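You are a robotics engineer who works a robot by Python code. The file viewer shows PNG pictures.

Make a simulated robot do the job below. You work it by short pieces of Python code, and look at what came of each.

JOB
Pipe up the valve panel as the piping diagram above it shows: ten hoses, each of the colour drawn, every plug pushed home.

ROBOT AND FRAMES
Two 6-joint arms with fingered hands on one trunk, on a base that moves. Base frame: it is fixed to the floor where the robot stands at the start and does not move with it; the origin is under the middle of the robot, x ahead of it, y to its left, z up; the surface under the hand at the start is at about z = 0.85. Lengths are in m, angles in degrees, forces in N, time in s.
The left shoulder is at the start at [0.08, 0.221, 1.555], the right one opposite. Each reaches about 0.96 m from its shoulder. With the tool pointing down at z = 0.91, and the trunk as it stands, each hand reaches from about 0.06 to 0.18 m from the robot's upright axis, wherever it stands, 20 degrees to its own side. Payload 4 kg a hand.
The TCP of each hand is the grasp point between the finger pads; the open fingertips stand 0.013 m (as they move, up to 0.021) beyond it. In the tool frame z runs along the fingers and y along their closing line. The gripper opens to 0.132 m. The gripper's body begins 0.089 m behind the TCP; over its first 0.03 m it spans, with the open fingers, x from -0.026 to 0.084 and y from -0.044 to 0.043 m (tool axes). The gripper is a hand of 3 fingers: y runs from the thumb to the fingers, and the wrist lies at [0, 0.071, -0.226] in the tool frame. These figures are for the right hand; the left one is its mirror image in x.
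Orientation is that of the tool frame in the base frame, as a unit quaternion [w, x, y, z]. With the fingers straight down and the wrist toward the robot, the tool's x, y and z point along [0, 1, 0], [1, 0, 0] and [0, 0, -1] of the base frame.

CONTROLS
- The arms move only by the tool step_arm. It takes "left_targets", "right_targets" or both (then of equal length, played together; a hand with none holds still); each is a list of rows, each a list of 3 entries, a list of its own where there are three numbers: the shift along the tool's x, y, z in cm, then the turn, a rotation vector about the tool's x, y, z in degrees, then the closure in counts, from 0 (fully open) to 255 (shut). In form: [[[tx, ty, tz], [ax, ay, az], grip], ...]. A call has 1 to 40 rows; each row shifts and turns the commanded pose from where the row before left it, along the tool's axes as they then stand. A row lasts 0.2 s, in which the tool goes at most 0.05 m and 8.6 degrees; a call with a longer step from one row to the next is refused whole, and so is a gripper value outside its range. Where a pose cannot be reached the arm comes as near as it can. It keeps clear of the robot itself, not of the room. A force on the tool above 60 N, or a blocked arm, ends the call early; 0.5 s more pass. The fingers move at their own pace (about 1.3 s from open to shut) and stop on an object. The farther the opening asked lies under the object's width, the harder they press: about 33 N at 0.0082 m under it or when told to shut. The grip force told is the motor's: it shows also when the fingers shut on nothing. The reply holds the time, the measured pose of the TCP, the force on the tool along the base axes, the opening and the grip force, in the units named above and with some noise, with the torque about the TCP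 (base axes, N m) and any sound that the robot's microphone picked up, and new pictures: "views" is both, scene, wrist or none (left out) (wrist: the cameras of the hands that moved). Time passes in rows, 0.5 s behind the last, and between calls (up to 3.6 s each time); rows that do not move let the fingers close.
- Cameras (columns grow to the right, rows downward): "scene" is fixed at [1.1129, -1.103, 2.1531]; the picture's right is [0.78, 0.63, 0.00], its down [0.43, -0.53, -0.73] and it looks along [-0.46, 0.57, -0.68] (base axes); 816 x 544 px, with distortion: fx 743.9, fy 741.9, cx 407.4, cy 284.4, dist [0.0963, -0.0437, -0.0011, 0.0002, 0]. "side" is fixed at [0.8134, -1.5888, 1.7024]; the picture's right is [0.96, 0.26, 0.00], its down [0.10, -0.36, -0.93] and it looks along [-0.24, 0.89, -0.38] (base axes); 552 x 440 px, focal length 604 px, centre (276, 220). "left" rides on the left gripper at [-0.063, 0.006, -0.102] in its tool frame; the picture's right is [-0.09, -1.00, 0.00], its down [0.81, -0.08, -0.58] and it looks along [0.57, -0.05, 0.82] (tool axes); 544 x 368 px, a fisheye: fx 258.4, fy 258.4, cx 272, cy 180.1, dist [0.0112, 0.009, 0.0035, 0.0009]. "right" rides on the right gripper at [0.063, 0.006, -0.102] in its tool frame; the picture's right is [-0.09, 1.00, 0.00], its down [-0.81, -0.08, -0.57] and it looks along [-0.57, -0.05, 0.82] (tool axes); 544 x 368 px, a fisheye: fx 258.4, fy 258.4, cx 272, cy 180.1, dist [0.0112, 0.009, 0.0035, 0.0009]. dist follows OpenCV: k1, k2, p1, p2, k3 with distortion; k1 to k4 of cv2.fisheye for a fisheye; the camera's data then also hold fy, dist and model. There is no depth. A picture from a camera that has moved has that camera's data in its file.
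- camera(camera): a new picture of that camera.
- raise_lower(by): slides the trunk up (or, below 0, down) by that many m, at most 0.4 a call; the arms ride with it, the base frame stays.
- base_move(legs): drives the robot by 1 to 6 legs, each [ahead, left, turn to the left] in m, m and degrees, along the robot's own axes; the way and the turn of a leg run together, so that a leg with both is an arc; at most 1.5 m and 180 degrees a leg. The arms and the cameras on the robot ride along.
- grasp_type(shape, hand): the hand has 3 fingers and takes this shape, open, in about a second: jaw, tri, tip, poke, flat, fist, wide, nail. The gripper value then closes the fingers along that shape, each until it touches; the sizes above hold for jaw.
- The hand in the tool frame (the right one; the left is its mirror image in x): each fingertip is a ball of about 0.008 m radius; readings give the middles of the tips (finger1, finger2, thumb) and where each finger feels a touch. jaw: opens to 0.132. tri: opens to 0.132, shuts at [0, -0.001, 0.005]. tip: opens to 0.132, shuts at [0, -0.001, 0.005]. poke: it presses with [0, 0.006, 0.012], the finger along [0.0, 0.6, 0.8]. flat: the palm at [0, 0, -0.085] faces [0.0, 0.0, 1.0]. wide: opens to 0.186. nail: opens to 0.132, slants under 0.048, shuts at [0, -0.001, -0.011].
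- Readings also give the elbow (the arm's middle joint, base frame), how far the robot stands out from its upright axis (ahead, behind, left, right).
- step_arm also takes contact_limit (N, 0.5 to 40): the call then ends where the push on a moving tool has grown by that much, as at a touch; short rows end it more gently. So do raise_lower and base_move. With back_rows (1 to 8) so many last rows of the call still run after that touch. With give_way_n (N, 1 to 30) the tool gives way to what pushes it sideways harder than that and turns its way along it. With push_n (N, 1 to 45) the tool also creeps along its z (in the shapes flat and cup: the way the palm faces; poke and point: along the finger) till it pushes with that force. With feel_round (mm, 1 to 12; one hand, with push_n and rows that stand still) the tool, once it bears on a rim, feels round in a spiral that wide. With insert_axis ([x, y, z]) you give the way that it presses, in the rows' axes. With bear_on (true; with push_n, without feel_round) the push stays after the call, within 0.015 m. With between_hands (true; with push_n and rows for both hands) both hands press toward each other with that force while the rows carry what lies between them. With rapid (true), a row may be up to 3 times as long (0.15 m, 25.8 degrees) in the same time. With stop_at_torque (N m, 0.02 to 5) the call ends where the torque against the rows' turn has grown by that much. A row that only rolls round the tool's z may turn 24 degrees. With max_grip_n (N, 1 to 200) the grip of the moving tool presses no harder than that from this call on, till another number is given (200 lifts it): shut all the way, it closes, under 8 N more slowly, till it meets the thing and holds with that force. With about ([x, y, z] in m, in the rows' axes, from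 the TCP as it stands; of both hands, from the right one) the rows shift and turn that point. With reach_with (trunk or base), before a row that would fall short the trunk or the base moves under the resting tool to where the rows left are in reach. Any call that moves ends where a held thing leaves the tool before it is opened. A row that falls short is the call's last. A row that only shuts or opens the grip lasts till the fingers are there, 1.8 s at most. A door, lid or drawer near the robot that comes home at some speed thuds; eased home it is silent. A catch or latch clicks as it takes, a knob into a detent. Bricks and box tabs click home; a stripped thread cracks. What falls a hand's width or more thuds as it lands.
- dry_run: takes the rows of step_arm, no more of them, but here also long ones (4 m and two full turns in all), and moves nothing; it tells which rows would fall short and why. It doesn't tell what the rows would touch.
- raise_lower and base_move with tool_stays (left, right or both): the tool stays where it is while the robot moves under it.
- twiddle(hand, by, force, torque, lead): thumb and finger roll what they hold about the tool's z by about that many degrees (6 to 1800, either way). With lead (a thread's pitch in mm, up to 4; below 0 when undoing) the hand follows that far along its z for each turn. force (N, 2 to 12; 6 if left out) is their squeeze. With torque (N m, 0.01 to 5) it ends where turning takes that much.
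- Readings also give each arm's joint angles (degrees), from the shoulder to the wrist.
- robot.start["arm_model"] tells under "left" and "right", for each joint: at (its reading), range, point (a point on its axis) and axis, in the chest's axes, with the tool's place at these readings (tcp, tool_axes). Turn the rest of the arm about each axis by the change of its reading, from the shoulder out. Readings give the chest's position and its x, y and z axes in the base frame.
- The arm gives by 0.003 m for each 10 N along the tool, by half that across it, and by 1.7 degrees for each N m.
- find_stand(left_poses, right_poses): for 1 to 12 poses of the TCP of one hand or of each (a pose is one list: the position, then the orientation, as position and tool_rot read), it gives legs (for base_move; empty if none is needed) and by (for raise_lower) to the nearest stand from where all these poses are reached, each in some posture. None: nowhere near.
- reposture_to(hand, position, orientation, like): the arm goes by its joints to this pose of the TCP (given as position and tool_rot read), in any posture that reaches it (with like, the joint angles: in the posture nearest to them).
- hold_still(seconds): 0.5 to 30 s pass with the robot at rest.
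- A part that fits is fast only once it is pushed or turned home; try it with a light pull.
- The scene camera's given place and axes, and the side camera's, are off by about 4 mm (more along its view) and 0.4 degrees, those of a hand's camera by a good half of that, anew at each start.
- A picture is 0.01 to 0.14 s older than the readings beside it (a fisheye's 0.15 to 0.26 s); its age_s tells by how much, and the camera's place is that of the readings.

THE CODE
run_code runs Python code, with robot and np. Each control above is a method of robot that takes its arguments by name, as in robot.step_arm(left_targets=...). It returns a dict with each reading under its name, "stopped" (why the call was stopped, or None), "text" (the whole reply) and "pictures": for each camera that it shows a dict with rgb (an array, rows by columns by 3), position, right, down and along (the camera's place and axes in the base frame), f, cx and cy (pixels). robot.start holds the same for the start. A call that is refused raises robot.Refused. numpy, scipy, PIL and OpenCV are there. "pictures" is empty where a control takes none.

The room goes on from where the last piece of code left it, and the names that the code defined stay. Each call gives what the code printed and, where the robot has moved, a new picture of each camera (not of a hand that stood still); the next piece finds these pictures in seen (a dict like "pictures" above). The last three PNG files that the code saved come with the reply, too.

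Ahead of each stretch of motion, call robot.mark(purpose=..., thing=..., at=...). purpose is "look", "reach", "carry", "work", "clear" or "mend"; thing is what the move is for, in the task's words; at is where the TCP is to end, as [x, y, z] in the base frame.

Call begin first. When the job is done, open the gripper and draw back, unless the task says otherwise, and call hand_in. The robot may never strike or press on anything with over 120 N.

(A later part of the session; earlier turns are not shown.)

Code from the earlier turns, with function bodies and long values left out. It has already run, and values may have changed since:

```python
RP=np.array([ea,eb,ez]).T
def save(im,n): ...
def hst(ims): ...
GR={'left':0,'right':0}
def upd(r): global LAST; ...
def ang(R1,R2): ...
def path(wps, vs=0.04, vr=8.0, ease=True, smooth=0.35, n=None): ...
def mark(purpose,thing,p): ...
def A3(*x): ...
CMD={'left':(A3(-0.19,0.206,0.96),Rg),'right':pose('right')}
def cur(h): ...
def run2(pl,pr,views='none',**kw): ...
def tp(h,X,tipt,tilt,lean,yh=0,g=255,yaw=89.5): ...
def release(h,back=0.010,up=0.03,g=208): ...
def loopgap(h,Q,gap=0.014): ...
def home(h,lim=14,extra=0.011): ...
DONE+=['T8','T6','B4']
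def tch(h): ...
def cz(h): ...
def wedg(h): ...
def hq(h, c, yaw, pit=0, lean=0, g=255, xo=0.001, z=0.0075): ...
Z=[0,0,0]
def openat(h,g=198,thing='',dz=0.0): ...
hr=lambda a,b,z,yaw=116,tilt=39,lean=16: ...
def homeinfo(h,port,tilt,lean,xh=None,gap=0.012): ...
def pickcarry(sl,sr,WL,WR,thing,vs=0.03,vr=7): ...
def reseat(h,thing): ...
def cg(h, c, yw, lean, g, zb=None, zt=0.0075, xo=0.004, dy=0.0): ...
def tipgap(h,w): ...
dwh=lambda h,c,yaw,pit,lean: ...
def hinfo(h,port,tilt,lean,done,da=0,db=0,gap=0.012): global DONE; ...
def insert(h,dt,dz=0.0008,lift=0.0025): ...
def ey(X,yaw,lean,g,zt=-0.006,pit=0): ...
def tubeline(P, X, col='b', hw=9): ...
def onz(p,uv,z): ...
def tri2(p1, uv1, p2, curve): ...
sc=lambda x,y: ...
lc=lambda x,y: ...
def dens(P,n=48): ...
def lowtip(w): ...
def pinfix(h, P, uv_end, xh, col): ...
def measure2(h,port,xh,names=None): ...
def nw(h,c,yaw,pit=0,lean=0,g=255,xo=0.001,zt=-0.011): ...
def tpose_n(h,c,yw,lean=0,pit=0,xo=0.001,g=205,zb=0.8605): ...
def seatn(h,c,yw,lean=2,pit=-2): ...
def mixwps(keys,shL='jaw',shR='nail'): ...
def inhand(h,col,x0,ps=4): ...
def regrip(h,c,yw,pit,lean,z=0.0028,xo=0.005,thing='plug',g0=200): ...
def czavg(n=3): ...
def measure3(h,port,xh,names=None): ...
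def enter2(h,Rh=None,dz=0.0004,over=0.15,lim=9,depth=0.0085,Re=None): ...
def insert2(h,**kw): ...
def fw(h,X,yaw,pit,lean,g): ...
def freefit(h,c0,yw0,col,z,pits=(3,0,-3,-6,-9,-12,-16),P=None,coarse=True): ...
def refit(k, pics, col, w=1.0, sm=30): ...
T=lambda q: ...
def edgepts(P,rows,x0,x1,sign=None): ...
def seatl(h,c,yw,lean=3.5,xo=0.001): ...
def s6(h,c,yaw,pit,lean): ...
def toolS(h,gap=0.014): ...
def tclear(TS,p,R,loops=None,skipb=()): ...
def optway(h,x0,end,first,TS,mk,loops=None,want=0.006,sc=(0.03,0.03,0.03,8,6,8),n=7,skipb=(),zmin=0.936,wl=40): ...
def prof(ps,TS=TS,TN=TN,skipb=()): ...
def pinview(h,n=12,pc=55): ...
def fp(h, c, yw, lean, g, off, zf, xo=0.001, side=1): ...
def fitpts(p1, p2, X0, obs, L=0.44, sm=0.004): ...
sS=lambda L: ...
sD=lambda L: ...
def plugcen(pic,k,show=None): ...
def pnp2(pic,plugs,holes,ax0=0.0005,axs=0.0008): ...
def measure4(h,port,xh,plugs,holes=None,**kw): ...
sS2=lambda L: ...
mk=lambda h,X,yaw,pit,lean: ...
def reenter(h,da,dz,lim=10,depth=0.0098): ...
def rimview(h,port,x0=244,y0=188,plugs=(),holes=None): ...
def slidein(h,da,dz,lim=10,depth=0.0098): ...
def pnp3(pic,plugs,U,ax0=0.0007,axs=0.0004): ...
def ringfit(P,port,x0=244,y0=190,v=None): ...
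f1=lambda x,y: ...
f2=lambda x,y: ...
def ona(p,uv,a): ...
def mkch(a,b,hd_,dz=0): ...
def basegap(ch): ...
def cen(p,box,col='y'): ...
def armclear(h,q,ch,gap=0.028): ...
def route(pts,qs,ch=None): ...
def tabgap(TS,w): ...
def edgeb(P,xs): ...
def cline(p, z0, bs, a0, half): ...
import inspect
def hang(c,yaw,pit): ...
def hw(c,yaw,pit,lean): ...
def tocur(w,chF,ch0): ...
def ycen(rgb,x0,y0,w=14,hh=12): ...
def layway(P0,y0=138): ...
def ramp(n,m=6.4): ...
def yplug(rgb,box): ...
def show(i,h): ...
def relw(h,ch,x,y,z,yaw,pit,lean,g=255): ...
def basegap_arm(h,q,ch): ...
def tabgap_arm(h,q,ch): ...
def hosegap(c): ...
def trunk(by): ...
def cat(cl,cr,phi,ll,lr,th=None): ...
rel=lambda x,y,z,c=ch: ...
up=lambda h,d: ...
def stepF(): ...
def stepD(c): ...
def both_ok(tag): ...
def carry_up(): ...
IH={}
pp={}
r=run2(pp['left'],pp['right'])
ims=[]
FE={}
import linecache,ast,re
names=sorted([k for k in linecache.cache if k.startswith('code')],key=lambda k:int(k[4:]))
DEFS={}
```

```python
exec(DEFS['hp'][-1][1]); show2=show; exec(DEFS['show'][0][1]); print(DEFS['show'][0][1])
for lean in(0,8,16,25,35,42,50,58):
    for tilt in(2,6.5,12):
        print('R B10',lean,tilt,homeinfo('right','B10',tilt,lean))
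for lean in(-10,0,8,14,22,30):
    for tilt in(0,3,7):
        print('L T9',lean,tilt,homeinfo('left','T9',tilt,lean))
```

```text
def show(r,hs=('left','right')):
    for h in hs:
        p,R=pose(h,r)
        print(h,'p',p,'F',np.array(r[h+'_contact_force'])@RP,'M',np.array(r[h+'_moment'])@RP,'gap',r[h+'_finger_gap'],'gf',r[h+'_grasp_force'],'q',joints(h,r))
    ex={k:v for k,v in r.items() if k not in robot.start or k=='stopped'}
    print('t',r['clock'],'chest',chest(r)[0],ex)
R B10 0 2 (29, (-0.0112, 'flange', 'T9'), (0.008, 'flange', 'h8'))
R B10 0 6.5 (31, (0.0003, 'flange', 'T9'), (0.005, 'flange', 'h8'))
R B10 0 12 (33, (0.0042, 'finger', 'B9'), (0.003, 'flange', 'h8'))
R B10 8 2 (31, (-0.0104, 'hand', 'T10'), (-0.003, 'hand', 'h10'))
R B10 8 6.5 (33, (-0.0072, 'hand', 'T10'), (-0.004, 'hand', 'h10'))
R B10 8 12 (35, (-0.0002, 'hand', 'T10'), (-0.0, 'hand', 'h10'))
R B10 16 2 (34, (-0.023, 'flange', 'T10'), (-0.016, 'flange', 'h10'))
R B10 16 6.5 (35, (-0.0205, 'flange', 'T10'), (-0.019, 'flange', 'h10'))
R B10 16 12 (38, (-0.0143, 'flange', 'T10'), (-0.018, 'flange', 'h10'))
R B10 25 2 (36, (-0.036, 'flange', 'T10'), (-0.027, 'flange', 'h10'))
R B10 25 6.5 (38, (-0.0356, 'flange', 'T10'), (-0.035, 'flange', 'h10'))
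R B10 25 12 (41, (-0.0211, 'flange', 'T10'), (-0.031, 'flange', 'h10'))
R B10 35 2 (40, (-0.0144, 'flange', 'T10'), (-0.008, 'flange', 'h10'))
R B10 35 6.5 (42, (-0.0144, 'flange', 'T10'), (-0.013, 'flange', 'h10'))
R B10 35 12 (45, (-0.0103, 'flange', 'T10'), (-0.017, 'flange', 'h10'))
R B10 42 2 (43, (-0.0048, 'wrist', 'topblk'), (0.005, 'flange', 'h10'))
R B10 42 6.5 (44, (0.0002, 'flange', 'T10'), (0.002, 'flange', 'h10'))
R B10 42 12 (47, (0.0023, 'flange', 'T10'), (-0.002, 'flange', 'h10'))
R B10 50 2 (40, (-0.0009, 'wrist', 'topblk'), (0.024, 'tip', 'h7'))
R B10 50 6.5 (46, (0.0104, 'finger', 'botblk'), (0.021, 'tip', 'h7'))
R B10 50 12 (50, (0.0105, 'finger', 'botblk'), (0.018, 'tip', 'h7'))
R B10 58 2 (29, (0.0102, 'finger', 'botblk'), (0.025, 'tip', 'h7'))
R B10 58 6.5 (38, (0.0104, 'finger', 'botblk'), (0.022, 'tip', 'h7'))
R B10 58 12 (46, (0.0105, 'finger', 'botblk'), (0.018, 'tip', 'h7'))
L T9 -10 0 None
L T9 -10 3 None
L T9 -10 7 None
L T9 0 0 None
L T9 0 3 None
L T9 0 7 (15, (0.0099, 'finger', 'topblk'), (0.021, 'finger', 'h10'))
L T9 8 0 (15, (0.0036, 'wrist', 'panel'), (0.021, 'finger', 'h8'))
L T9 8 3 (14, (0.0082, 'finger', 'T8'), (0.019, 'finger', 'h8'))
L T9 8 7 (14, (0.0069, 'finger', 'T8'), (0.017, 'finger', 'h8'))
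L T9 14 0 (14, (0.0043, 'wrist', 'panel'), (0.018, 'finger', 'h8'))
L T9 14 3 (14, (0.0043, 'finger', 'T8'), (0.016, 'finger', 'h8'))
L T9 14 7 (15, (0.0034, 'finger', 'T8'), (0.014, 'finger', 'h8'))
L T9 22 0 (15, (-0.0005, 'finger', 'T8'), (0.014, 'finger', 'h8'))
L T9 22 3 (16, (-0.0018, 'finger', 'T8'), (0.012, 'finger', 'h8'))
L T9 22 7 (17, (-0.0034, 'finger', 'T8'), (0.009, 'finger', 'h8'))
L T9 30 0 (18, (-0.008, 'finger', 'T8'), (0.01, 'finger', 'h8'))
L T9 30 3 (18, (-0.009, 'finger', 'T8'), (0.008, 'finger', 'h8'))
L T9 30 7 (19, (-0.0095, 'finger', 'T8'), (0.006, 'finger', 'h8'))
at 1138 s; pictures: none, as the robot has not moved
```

```python
mark('reach','yellow hose, both plugs: deep grip at the edge',CMD['right'][0])
FZ={'left':0.859,'right':0.8586}; FE={}
for h in FZ:
    c,yw,pt,im=freefit(h,A3(-0.183,-0.423,FZ[h]) if h=='left' else A3(0.277,-0.426,FZ[h]),205 if h=='left' else -25,'y',FZ[h],pits=(4,2,0,-2)); FE[h]=(c,yw,pt)
for h in('left','right'): r=upd(robot.grasp_type(shape='jaw',hand=h)); GR[h]=0
pp={}
for h,pit,dy in(('left',3,2),('right',8,-2)):
    c,yw,pt=FE[h]; w=hq(h,c,yw+dy,pit,28,200,0.0047,0.0045); print(h,np.round((w[0]-CMD[h][0])*1000,1),ang(w[1],CMD[h][1]),tipgap(h,w))
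    pp[h]=path([cur(h),w],vs=0.002,vr=2,ease=False,n=6)+[w]
r=run2(pp['left'],pp['right']); print(r['stopped']); ims=[]
for h in FZ:
    tch(h); c,yw,pt,im=freefit(h,FE[h][0],FE[h][1],'y',FZ[h],pits=(4,2,0,-2,-4)); ims.append(im); FE[h]=(c,yw,pt)
save(hst(ims),'a.png')
```

```text
[(4, 0.44, np.float64(0.34)), (2, 0.35, np.float64(0.43)), (0, 0.36, np.float64(0.53)), (-2, 0.45, np.float64(0.62))]
left plug [-0.1829 -0.4245  0.859 ] yaw 204.4 pit 2 bloom 0.43 tool [6.  0.8 5. ]
[(4, 0.42, np.float64(0.19)), (2, 0.34, np.float64(0.44)), (0, 0.32, np.float64(0.7)), (-2, 0.41, np.float64(0.96))]
right plug [ 0.2764 -0.4277  0.8586] yaw -25.2 pit 0 bloom 0.7 tool [-4.7 -1.   4.3]
left [-1.8  0.9  0.2] 3.740019491128356 [19.6 18.3 17.8]
right [-0.6  0.  -0.5] 8.203221303175603 [16.4 19.7 21.2]
None
left gap 35.0 gf 0.1 tips [[23.6, 5.6], [24.4, 5.5], [-24.7, 4.0]] d [None, None, None]  
[(4, 0.41, np.float64(0.45)), (2, 0.33, np.float64(0.54)), (0, 0.37, np.float64(0.64)), (-2, 0.47, np.float64(0.72)), (-4, 0.58, np.float64(0.78))]
left plug [-0.1831 -0.424   0.859 ] yaw 204.2 pit 2 bloom 0.54 tool [ 5.3 -1.9  5.4]
right gap 32.3 gf 0.0 tips [[22.8, 5.2], [22.6, 5.9], [-23.9, 2.9]] d [None, None, None]  
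[(4, 0.36, np.float64(-0.46)), (2, 0.31, np.float64(-0.14)), (0, 0.38, np.float64(0.17)), (-2, 0.52, np.float64(0.48)), (-4, 0.65, np.float64(0.83))]
right plug [ 0.2754 -0.4273  0.8586] yaw -25.6 pit 2 bloom -0.14 tool [-2.  -0.5  2. ]
at 1142 s; pictures: scene, right, left, side, a.png
```

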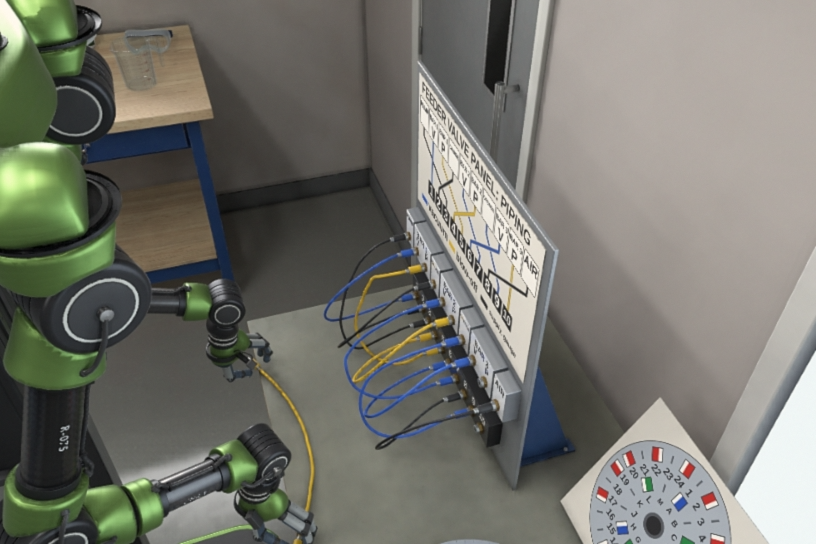

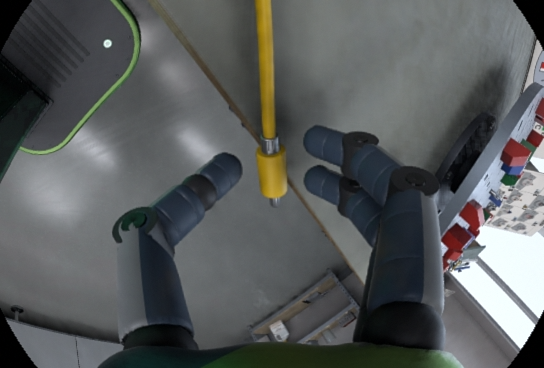

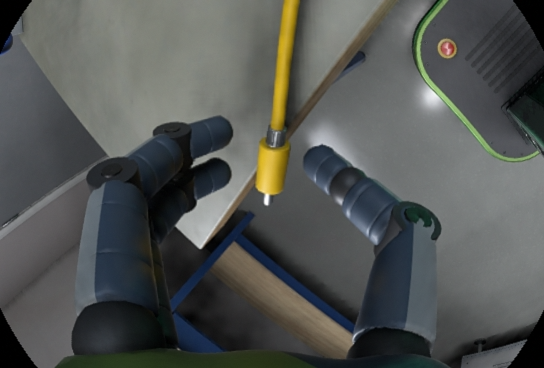

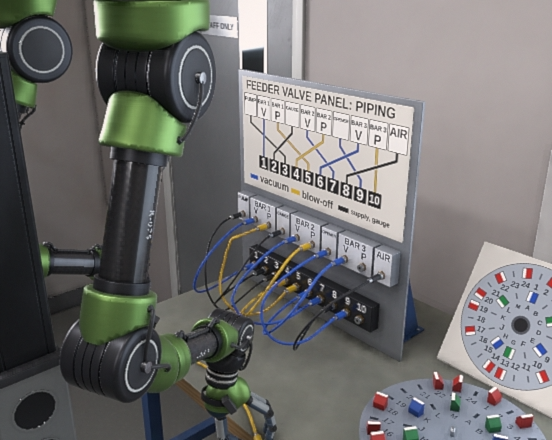

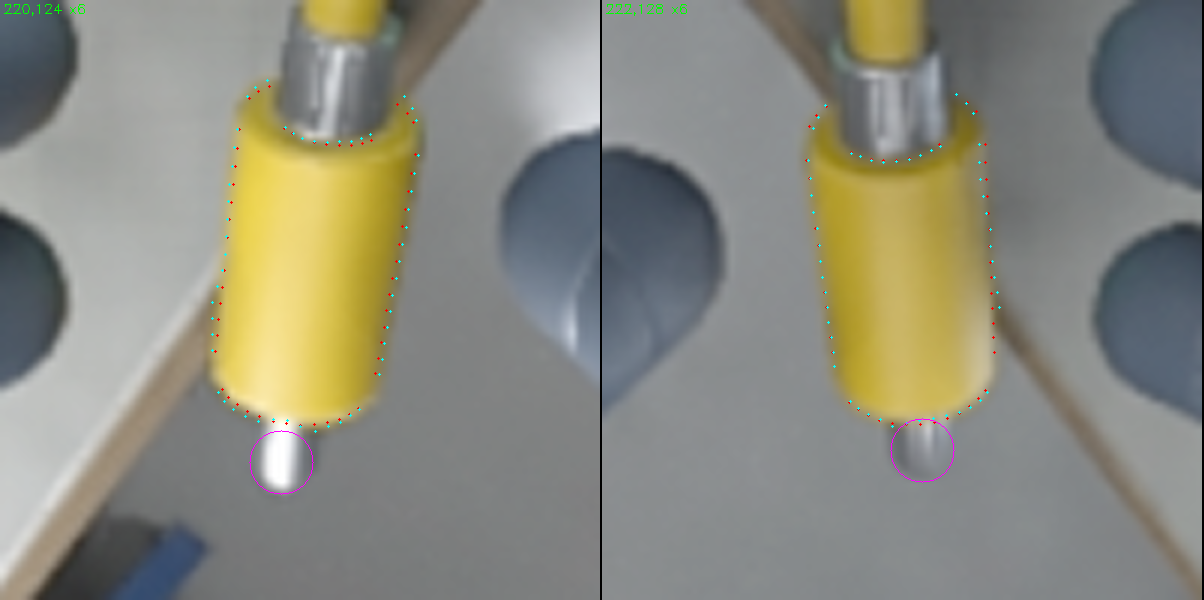

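```python
FZ={'left':0.8597,'right':0.8571}; pp={}
for h,pit,dy in(('left',3,2),('right',8,-2)):
    c,yw,pt,im=freefit(h,FE[h][0],FE[h][1],'y',FZ[h],pits=(1,)); FE[h]=(c,yw,pt)
    w=hq(h,c,yw+dy,pit,28,206,0.0047,0.003); print('move',np.round((w[0]-CMD[h][0])*1000,1),round(ang(w[1],CMD[h][1]),1),tipgap(h,w),tipgap(h,(w[0],w[1],232)))
    pp[h]=path([cur(h),w],vs=0.005,vr=6,ease=False,n=2)+[(w[0],w[1],g) for g in (214,228,255,255,255)]
mark('reach','yellow hose, both plugs: deep grip at the edge',pp['right'][-1][0]); r=run2(pp['left'],pp['right'],max_grip_n=13); ims=[]
for h in FZ:
    tch(h); print('cz %.1f wedge %.0f'%(cz(h),wedg(h)),'F',np.round(np.array(r[h+'_contact_force'])@RP,1))
    xh,c,inf,im,P_=inhand(h,'y',[4.7 if h=='left' else -4.7,0,min(cz(h),6),-3,2 if h=='left' else 6]); ims.append(im); IH[h]=(xh,c,P_)
save(hst(ims),'a.png')
```

```text
[(1, 0.33, np.float64(0.46))]
left plug [-0.1824 -0.4241  0.8597] yaw 203.9 pit 1 bloom 0.46 tool [ 4.8 -1.8  4.6]
move [-0.1 -0.1 -1.8] 0.5 [18.2 17.  15.7] [15.1 13.9 10.7]
[(1, 0.32, np.float64(0.34))]
right plug [ 0.277  -0.4272  0.8571] yaw -25.3 pit 1 bloom 0.34 tool [-3.1 -0.5  3.8]
move [-1.   1.4 -0.7] 0.2 [12.9 16.2 18.9] [ 9.8 13.1 13.5]
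left gap 13.0 gf 13.3 tips [[13.0, 4.4], [13.3, 4.9], [-12.1, 3.4]] d [[4.3, -3.6, 0.7], [-0.7, -5.7, 0.1], [0.9, 6.3, 0.7]]  
cz 4.6 wedge 6 F [ 0.4  0.7 -0.6]
left tool [ 5.8  1.5  4.6 -5.2 -1.5] bloom 0.07 rms 0.58 plug [-0.1848 -0.4212  0.8589] yaw -148.3 pitch 1.6
right gap 14.6 gf 12.9 tips [[14.2, 4.2], [13.9, 5.0], [-12.7, 2.4]] d [[-1.7, -4.7, 0.7], [0.4, -6.1, -0.2], [-0.9, 7.5, 0.8]]  
cz 4.0 wedge 5 F [ 0.5 -0.6  0.8]
right tool [-5.3  1.2  4.  -6.   4.8] bloom -0.19 rms 0.54 plug [ 0.2796 -0.4272  0.8578] yaw -30.4 pitch 0.9
at 1148 s; pictures: scene, right, left, side, a.png
```

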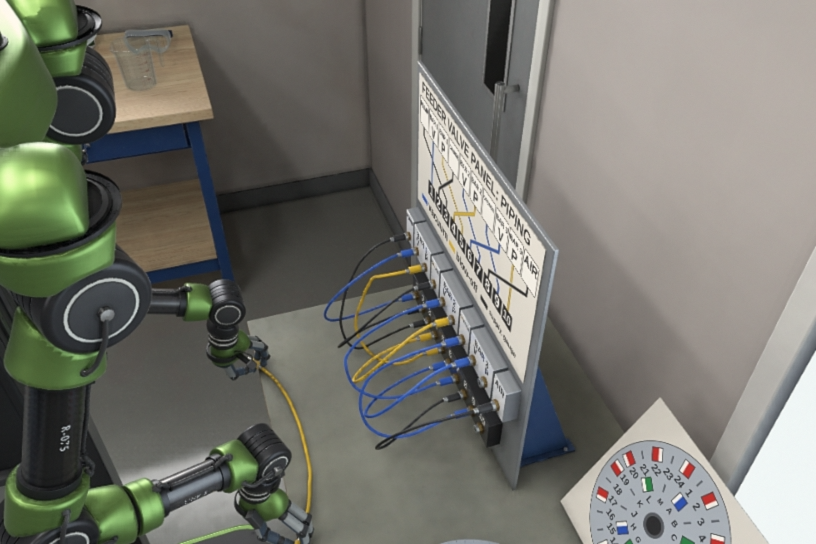

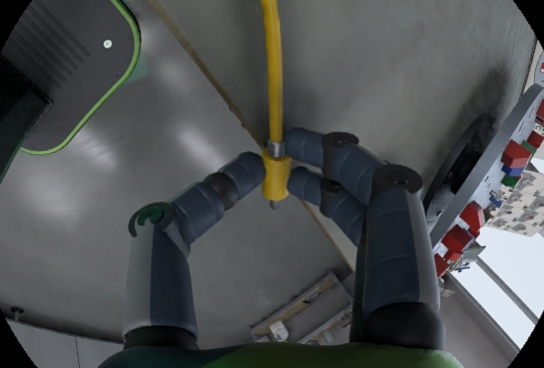

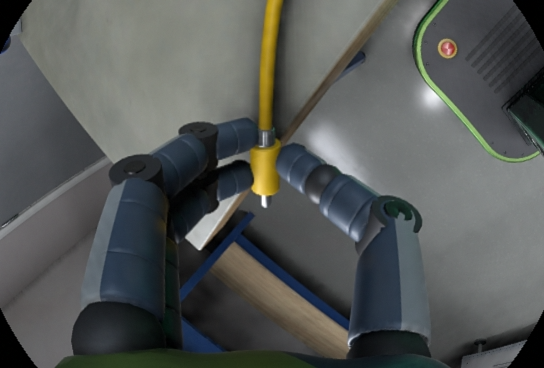

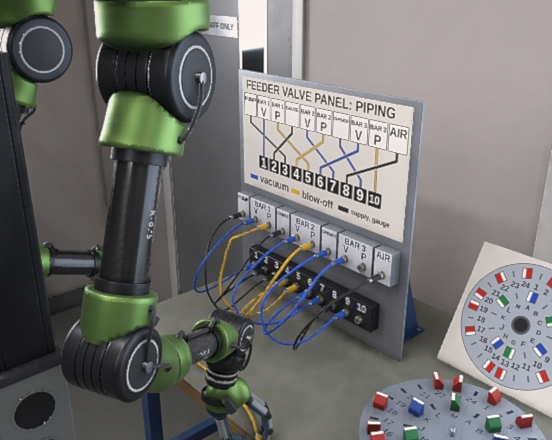

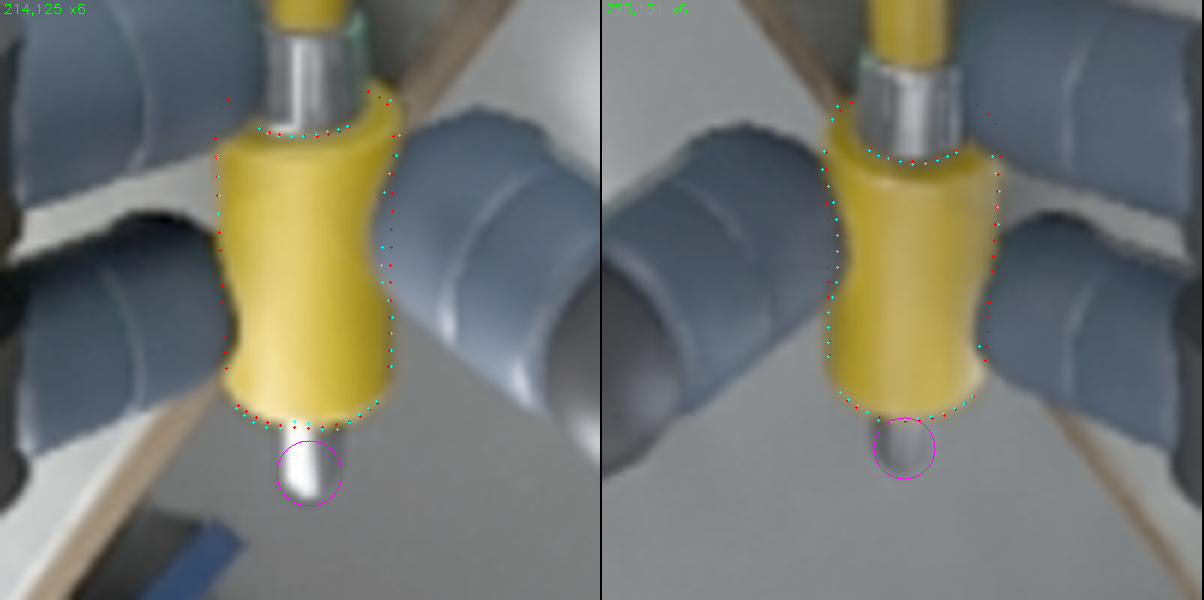

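```python
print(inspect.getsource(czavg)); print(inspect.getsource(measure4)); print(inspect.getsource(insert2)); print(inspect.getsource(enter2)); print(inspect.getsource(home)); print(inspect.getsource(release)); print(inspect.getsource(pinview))
Z={h:[] for h in FZ}
for i in range(4):
    upd(robot.hold_still(seconds=0.5))
    for h in FZ: Z[h].append((cz(h),wedg(h)))
for h in FZ: print(h,np.round(Z[h],1).tolist(),np.mean(Z[h],0))
```

```text
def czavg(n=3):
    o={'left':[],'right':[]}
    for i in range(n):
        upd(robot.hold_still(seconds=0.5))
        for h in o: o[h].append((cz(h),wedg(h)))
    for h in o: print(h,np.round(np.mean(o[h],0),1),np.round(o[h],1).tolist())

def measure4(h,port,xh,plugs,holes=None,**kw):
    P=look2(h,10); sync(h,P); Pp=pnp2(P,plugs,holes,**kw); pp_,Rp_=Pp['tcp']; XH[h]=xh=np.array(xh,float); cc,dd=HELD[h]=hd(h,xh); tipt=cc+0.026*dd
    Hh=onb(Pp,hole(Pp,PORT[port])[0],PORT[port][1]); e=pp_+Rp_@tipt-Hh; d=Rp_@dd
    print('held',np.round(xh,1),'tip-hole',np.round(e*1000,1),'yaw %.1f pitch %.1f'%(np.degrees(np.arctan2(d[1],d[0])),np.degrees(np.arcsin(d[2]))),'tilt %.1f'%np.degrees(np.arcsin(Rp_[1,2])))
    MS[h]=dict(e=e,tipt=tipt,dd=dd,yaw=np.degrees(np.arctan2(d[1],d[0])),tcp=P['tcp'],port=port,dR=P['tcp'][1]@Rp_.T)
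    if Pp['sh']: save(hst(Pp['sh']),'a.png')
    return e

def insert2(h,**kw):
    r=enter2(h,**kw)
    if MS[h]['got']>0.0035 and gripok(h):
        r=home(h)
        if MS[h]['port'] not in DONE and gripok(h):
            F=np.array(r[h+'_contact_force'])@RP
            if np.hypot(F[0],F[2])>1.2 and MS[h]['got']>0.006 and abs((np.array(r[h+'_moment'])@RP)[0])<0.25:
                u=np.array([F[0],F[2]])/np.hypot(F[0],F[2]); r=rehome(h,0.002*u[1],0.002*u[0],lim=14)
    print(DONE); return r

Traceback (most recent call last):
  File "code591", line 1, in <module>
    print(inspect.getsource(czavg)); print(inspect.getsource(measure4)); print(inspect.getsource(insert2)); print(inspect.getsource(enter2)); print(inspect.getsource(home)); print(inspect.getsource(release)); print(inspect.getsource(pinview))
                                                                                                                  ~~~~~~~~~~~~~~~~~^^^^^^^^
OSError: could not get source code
at 1148 s; pictures: none, as the robot has not moved
```

```python
for n_ in('enter','home','rehome','release','pinview','pnp2','pnp3','plugcen','ringfit','pinfix','hole','reenter','measure3'):
    print('#',n_,[x[0] for x in DEFS.get(n_,[])]); print(DEFS[n_][-1][1])
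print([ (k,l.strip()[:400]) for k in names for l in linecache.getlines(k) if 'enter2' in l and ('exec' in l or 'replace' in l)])
czavg(4)
```

```text
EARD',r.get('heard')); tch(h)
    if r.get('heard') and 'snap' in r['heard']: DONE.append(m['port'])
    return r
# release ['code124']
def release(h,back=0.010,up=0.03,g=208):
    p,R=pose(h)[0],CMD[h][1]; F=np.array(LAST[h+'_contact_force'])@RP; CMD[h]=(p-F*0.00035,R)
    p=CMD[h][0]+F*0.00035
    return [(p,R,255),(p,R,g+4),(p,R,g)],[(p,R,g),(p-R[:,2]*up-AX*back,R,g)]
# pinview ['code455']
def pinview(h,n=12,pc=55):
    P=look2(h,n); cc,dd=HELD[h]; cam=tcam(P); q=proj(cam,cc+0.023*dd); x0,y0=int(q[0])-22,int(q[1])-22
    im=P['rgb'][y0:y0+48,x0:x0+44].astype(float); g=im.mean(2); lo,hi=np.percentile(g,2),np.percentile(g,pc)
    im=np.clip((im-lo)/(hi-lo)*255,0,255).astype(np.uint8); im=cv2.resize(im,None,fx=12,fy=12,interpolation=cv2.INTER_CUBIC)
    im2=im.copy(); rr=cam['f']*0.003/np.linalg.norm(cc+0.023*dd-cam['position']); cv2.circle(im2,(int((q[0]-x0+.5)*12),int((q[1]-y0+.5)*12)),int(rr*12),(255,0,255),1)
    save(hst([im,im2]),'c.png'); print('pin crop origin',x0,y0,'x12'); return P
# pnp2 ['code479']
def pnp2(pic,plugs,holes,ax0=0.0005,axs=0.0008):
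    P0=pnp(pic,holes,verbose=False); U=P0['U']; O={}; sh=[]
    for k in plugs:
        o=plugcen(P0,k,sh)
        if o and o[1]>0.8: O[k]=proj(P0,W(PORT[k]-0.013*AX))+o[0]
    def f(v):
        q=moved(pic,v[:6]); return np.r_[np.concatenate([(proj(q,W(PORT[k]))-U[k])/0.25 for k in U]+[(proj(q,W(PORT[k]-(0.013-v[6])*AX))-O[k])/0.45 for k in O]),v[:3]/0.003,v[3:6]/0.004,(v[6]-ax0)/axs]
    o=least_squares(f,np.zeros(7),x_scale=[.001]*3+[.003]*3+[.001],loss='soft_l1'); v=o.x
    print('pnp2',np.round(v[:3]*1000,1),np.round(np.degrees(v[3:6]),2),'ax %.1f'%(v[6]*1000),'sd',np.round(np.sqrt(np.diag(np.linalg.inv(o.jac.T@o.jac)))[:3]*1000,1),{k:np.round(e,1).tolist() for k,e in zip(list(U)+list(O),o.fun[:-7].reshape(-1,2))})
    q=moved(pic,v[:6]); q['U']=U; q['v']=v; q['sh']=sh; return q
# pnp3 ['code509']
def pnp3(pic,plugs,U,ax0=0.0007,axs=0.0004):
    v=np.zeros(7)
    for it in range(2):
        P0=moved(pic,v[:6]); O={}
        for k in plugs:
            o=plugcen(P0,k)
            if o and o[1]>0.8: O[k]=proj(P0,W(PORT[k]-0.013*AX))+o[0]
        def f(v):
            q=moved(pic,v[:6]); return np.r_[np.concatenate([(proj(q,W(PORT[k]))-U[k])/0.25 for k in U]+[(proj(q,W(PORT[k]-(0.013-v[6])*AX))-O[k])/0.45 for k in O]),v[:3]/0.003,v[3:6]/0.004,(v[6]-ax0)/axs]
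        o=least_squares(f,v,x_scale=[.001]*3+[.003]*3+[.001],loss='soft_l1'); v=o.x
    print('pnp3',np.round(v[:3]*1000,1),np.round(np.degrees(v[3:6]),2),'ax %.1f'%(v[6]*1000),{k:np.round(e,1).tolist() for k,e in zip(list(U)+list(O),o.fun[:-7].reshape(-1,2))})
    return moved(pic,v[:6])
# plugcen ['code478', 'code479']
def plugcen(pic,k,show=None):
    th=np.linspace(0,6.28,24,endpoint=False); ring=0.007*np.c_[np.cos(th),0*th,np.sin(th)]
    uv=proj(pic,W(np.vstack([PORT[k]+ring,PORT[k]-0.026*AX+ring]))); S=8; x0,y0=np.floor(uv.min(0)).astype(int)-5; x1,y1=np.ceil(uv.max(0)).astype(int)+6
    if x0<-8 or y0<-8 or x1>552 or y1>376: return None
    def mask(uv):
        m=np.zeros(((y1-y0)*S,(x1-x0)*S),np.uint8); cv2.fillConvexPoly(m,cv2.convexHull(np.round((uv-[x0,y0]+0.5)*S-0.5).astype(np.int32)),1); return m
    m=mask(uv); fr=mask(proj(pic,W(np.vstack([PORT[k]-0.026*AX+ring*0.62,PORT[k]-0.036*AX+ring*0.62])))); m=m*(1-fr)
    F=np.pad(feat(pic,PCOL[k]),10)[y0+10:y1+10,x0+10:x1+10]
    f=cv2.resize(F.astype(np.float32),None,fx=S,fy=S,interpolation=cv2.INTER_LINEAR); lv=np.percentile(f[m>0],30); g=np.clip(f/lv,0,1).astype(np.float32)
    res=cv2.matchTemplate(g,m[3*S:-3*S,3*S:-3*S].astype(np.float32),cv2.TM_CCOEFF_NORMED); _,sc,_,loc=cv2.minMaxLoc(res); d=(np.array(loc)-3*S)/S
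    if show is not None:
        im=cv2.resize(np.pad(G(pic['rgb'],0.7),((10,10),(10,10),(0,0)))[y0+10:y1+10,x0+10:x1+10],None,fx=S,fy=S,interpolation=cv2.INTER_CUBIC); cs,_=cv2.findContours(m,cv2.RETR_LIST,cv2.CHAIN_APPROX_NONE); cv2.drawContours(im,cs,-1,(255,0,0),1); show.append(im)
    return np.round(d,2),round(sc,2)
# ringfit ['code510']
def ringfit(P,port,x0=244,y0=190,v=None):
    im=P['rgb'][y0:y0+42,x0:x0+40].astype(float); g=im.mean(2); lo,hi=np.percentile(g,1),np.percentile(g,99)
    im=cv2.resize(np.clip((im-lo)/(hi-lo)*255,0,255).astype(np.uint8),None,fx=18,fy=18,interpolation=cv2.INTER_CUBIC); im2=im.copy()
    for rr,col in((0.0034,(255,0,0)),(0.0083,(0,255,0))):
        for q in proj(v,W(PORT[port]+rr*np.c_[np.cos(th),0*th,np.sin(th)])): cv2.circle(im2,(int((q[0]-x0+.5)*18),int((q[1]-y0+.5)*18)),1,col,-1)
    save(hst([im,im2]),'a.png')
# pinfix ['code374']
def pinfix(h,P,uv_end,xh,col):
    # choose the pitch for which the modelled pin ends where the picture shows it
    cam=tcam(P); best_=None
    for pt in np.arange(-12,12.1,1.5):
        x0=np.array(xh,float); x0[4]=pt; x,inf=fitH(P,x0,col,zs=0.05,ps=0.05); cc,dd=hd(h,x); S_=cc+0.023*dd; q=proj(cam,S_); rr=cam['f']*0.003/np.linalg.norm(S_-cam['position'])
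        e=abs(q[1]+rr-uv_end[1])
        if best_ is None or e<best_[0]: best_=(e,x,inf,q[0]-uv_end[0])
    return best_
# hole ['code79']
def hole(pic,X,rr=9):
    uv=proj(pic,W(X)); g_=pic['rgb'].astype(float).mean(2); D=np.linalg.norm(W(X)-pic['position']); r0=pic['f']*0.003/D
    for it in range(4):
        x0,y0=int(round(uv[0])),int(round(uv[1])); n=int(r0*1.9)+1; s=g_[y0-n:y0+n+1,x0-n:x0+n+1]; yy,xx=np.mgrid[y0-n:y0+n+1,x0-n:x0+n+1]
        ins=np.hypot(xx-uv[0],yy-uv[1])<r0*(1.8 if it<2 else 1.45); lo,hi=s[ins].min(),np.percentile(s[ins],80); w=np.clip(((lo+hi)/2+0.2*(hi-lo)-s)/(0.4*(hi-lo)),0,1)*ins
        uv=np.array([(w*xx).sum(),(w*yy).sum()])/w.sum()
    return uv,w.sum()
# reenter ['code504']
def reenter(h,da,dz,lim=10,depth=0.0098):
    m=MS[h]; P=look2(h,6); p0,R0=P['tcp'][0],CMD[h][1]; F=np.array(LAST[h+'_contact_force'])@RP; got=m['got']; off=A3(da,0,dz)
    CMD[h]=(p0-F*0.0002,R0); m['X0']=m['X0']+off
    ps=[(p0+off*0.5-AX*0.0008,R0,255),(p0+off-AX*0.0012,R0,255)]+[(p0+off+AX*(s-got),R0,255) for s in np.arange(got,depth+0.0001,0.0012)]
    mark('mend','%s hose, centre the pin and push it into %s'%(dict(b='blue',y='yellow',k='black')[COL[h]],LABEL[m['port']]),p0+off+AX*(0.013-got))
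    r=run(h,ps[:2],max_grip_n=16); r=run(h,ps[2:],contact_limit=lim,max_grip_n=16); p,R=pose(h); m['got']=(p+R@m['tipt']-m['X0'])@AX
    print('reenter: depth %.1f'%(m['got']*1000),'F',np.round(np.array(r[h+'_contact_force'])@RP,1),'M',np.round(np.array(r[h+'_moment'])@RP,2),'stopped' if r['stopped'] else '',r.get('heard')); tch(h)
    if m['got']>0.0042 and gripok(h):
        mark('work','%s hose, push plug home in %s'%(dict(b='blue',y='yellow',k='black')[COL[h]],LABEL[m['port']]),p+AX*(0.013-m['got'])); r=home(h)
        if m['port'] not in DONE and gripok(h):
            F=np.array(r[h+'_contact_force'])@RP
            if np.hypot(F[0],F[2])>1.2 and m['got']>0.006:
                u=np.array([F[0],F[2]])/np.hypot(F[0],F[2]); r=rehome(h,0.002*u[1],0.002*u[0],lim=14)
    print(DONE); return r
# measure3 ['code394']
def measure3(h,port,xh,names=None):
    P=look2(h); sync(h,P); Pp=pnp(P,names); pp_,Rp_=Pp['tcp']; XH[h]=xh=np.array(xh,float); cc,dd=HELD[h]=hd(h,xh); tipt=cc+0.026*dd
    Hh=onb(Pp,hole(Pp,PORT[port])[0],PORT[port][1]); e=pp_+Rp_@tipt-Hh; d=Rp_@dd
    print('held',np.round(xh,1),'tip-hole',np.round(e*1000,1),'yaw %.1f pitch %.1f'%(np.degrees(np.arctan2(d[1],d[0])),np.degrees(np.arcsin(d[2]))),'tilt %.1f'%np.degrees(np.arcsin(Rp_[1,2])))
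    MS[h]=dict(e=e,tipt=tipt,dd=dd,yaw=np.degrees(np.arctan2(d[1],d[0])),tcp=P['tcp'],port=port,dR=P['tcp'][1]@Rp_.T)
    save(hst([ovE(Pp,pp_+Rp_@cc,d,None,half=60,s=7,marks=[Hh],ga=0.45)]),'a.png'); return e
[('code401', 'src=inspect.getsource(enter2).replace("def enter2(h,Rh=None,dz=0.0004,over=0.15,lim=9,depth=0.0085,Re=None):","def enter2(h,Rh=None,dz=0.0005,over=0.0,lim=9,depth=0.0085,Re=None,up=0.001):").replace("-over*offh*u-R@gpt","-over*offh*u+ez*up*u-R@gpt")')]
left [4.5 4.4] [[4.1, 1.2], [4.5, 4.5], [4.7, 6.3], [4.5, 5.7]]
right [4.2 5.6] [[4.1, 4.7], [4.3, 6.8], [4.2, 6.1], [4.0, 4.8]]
at 1150 s; pictures: scene, side
```

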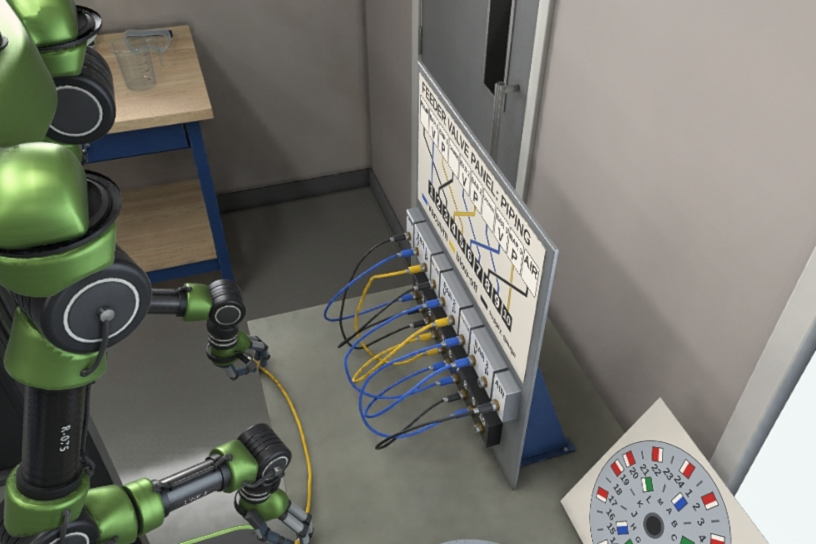

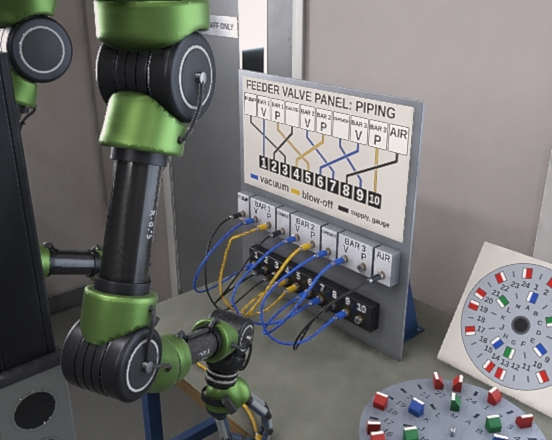

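```python
pp={h:openat(h,204,'yellow hose, both plugs',dz=0.0) for h in FZ}
r=run2(pp['left'],pp['right']); FZ={'left':0.8584,'right':0.8561}; pp={}; ims=[]
for h,pit,dy in(('left',5.5,-1),('right',9.5,0)):
    c,yw,pt,im=freefit(h,IH[h][1],FE[h][1],'y',FZ[h],pits=(1,)); FE[h]=(c,yw,pt); ims.append(im)
    w=hq(h,c,yw+dy,pit,28,208,0.0042,0.003); print('move',np.round(CMD[h][1].T@(w[0]-CMD[h][0])*1000,1),round(ang(w[1],CMD[h][1]),1),tipgap(h,w),tipgap(h,(w[0],w[1],232)))
    pp[h]=path([cur(h),w],vs=0.005,vr=6,ease=False,n=2)+[(w[0],w[1],g) for g in (214,228,255,255,255)]
save(hst(ims),'a.png')
```

```text
[(1, 0.29, np.float64(0.47))]
left plug [-0.1862 -0.4212  0.8584] yaw 202.2 pit 1 bloom 0.47 tool [6.9 1.9 5.3]
move [2.6 2.4 2.3] 5.8 [17.  14.7 13.6] [14.2 11.9  8.5]
[(1, 0.32, np.float64(0.81))]
right plug [ 0.2815 -0.4283  0.8561] yaw -23.0 pit 1 bloom 0.81 tool [-8.4  1.   6.3]
move [-4.2  1.6  3.2] 4.6 [11.3 15.2 20.6] [ 8.4 12.4 15.4]
at 1152 s; pictures: scene, right, left, side, a.png
```

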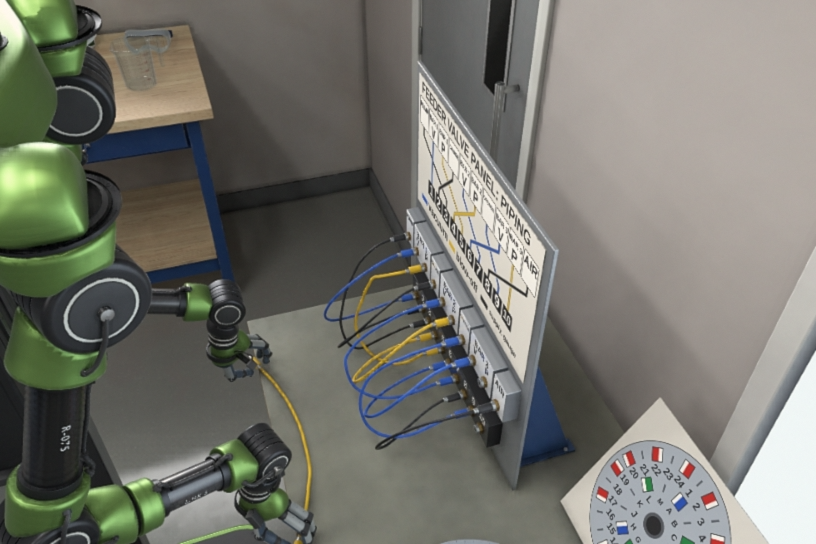

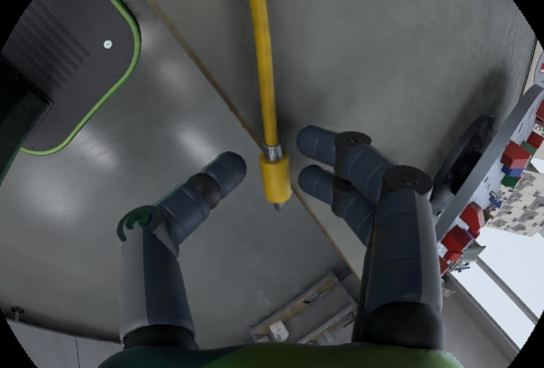

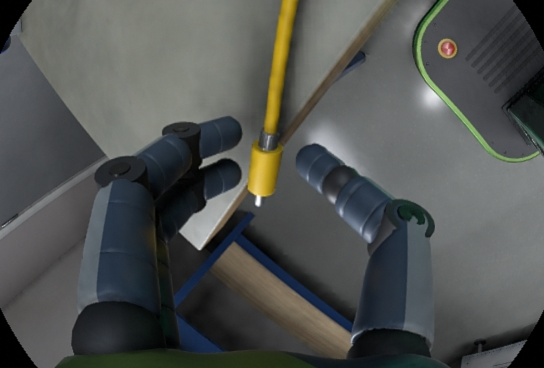

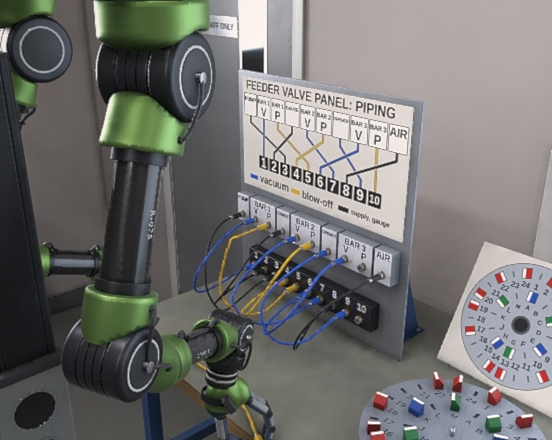

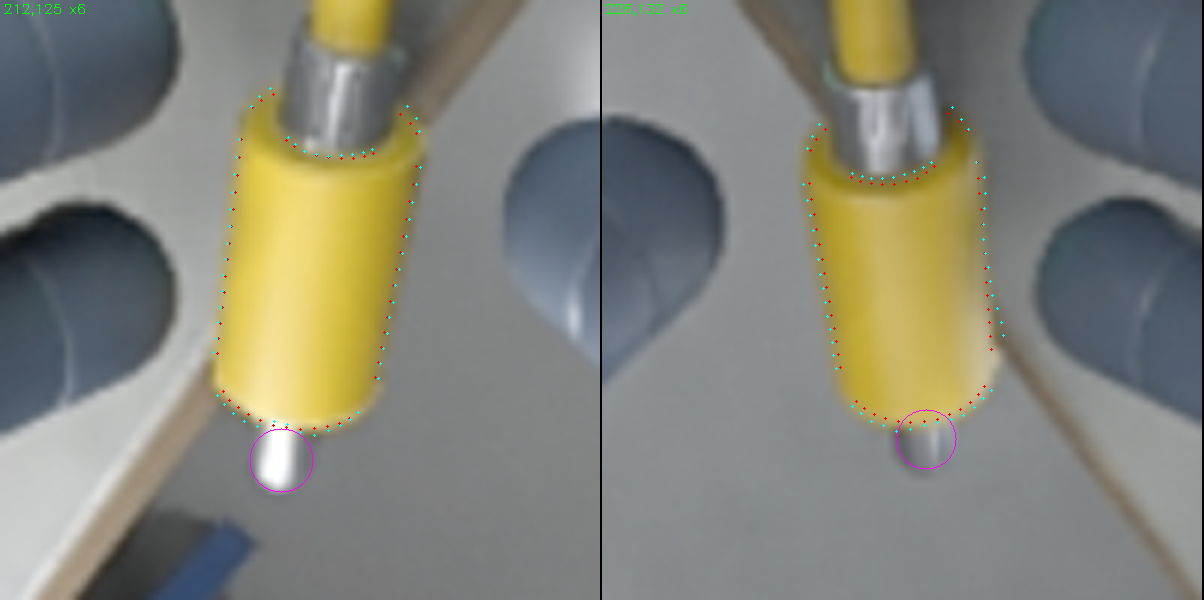

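```python
pp={}
for h,pit,dy,zz in(('left',5.5,-1,0.8584),('right',9.5,0,0.8578)):
    c,yw,pt,im=freefit(h,FE[h][0],FE[h][1],'y',zz,pits=(1,)); FE[h]=(c,yw,pt); sx=1 if h=='left' else -1
    R=hq(h,c,yw+dy,pit,28)[1]; w=(c-R@A3(sx*0.0044,0.001,0.0028),R,208); print('move',np.round(CMD[h][1].T@(w[0]-CMD[h][0])*1000,1),round(ang(w[1],CMD[h][1]),1),tipgap(h,w),tipgap(h,(w[0],w[1],232)))
    pp[h]=path([cur(h),w],vs=0.005,vr=6,ease=False,n=2)+[(w[0],w[1],g) for g in (214,228,255,255,255)]
mv={h:(CMD[h][1].T@(pp[h][-1][0]-CMD[h][0]))[2] for h in pp}
if 0.001<mv['left']<0.003 and 0.0006<mv['right']<0.0022:
    mark('reach','yellow hose, both plugs: deep grip at the edge',pp['right'][-1][0]); r=run2(pp['left'],pp['right'],max_grip_n=13); ims=[]
    for h in FZ:
        tch(h); print('cz %.1f wedge %.0f'%(cz(h),wedg(h)),'F',np.round(np.array(r[h+'_contact_force'])@RP,1))
        xh,c,inf,im,P_=inhand(h,'y',[4.7 if h=='left' else -4.7,0,min(cz(h),6),-3,3 if h=='left' else 7]); ims.append(im); IH[h]=(xh,c,P_)
    save(hst(ims),'a.png')
```

```text
[(1, 0.29, np.float64(0.46))]
left plug [-0.1862 -0.4212  0.8584] yaw 202.2 pit 1 bloom 0.46 tool [6.9 1.9 5.3]
move [2.6 0.4 2.5] 5.9 [15.9 13.6 15.1] [13.  10.7  9.9]
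[(1, 0.33, np.float64(0.45))]
right plug [ 0.2795 -0.4283  0.8578] yaw -23.1 pit 1 bloom 0.45 tool [-6.9  1.1  4.2]
move [-2.6 -0.3  1.3] 4.5 [11.8 15.8 22.2] [ 9.  12.9 17. ]
left gap 13.1 gf 12.9 tips [[14.3, 5.0], [13.1, 5.8], [-12.2, 1.4]] d [[4.0, -4.0, -1.6], [0.1, -5.3, -1.6], [0.9, 5.7, -0.1]]  
cz 2.5 wedge -10 F [ 0.2  0.4 -0.6]
left tool [ 5.6  1.6  2.5 -6.6  6.6] bloom 0.96 rms 0.54 plug [-0.1877 -0.4208  0.8602] yaw -156.2 pitch -3.4
right gap 15.0 gf 12.5 tips [[13.4, 3.6], [12.6, 4.5], [-11.8, 2.6]] d [[-2.0, -3.8, 0.0], [0.4, -5.0, 0.0], [-0.3, 5.3, -1.0]]  
cz 2.8 wedge -5 F [0.6 1.1 0.3]
right tool [-5.5  0.5  2.8 -7.6  4.2] bloom 0.24 rms 0.41 plug [ 0.2798 -0.4264  0.8582] yaw -27.7 pitch 2.0
at 1154 s; pictures: scene, right, left, side, a.png
```

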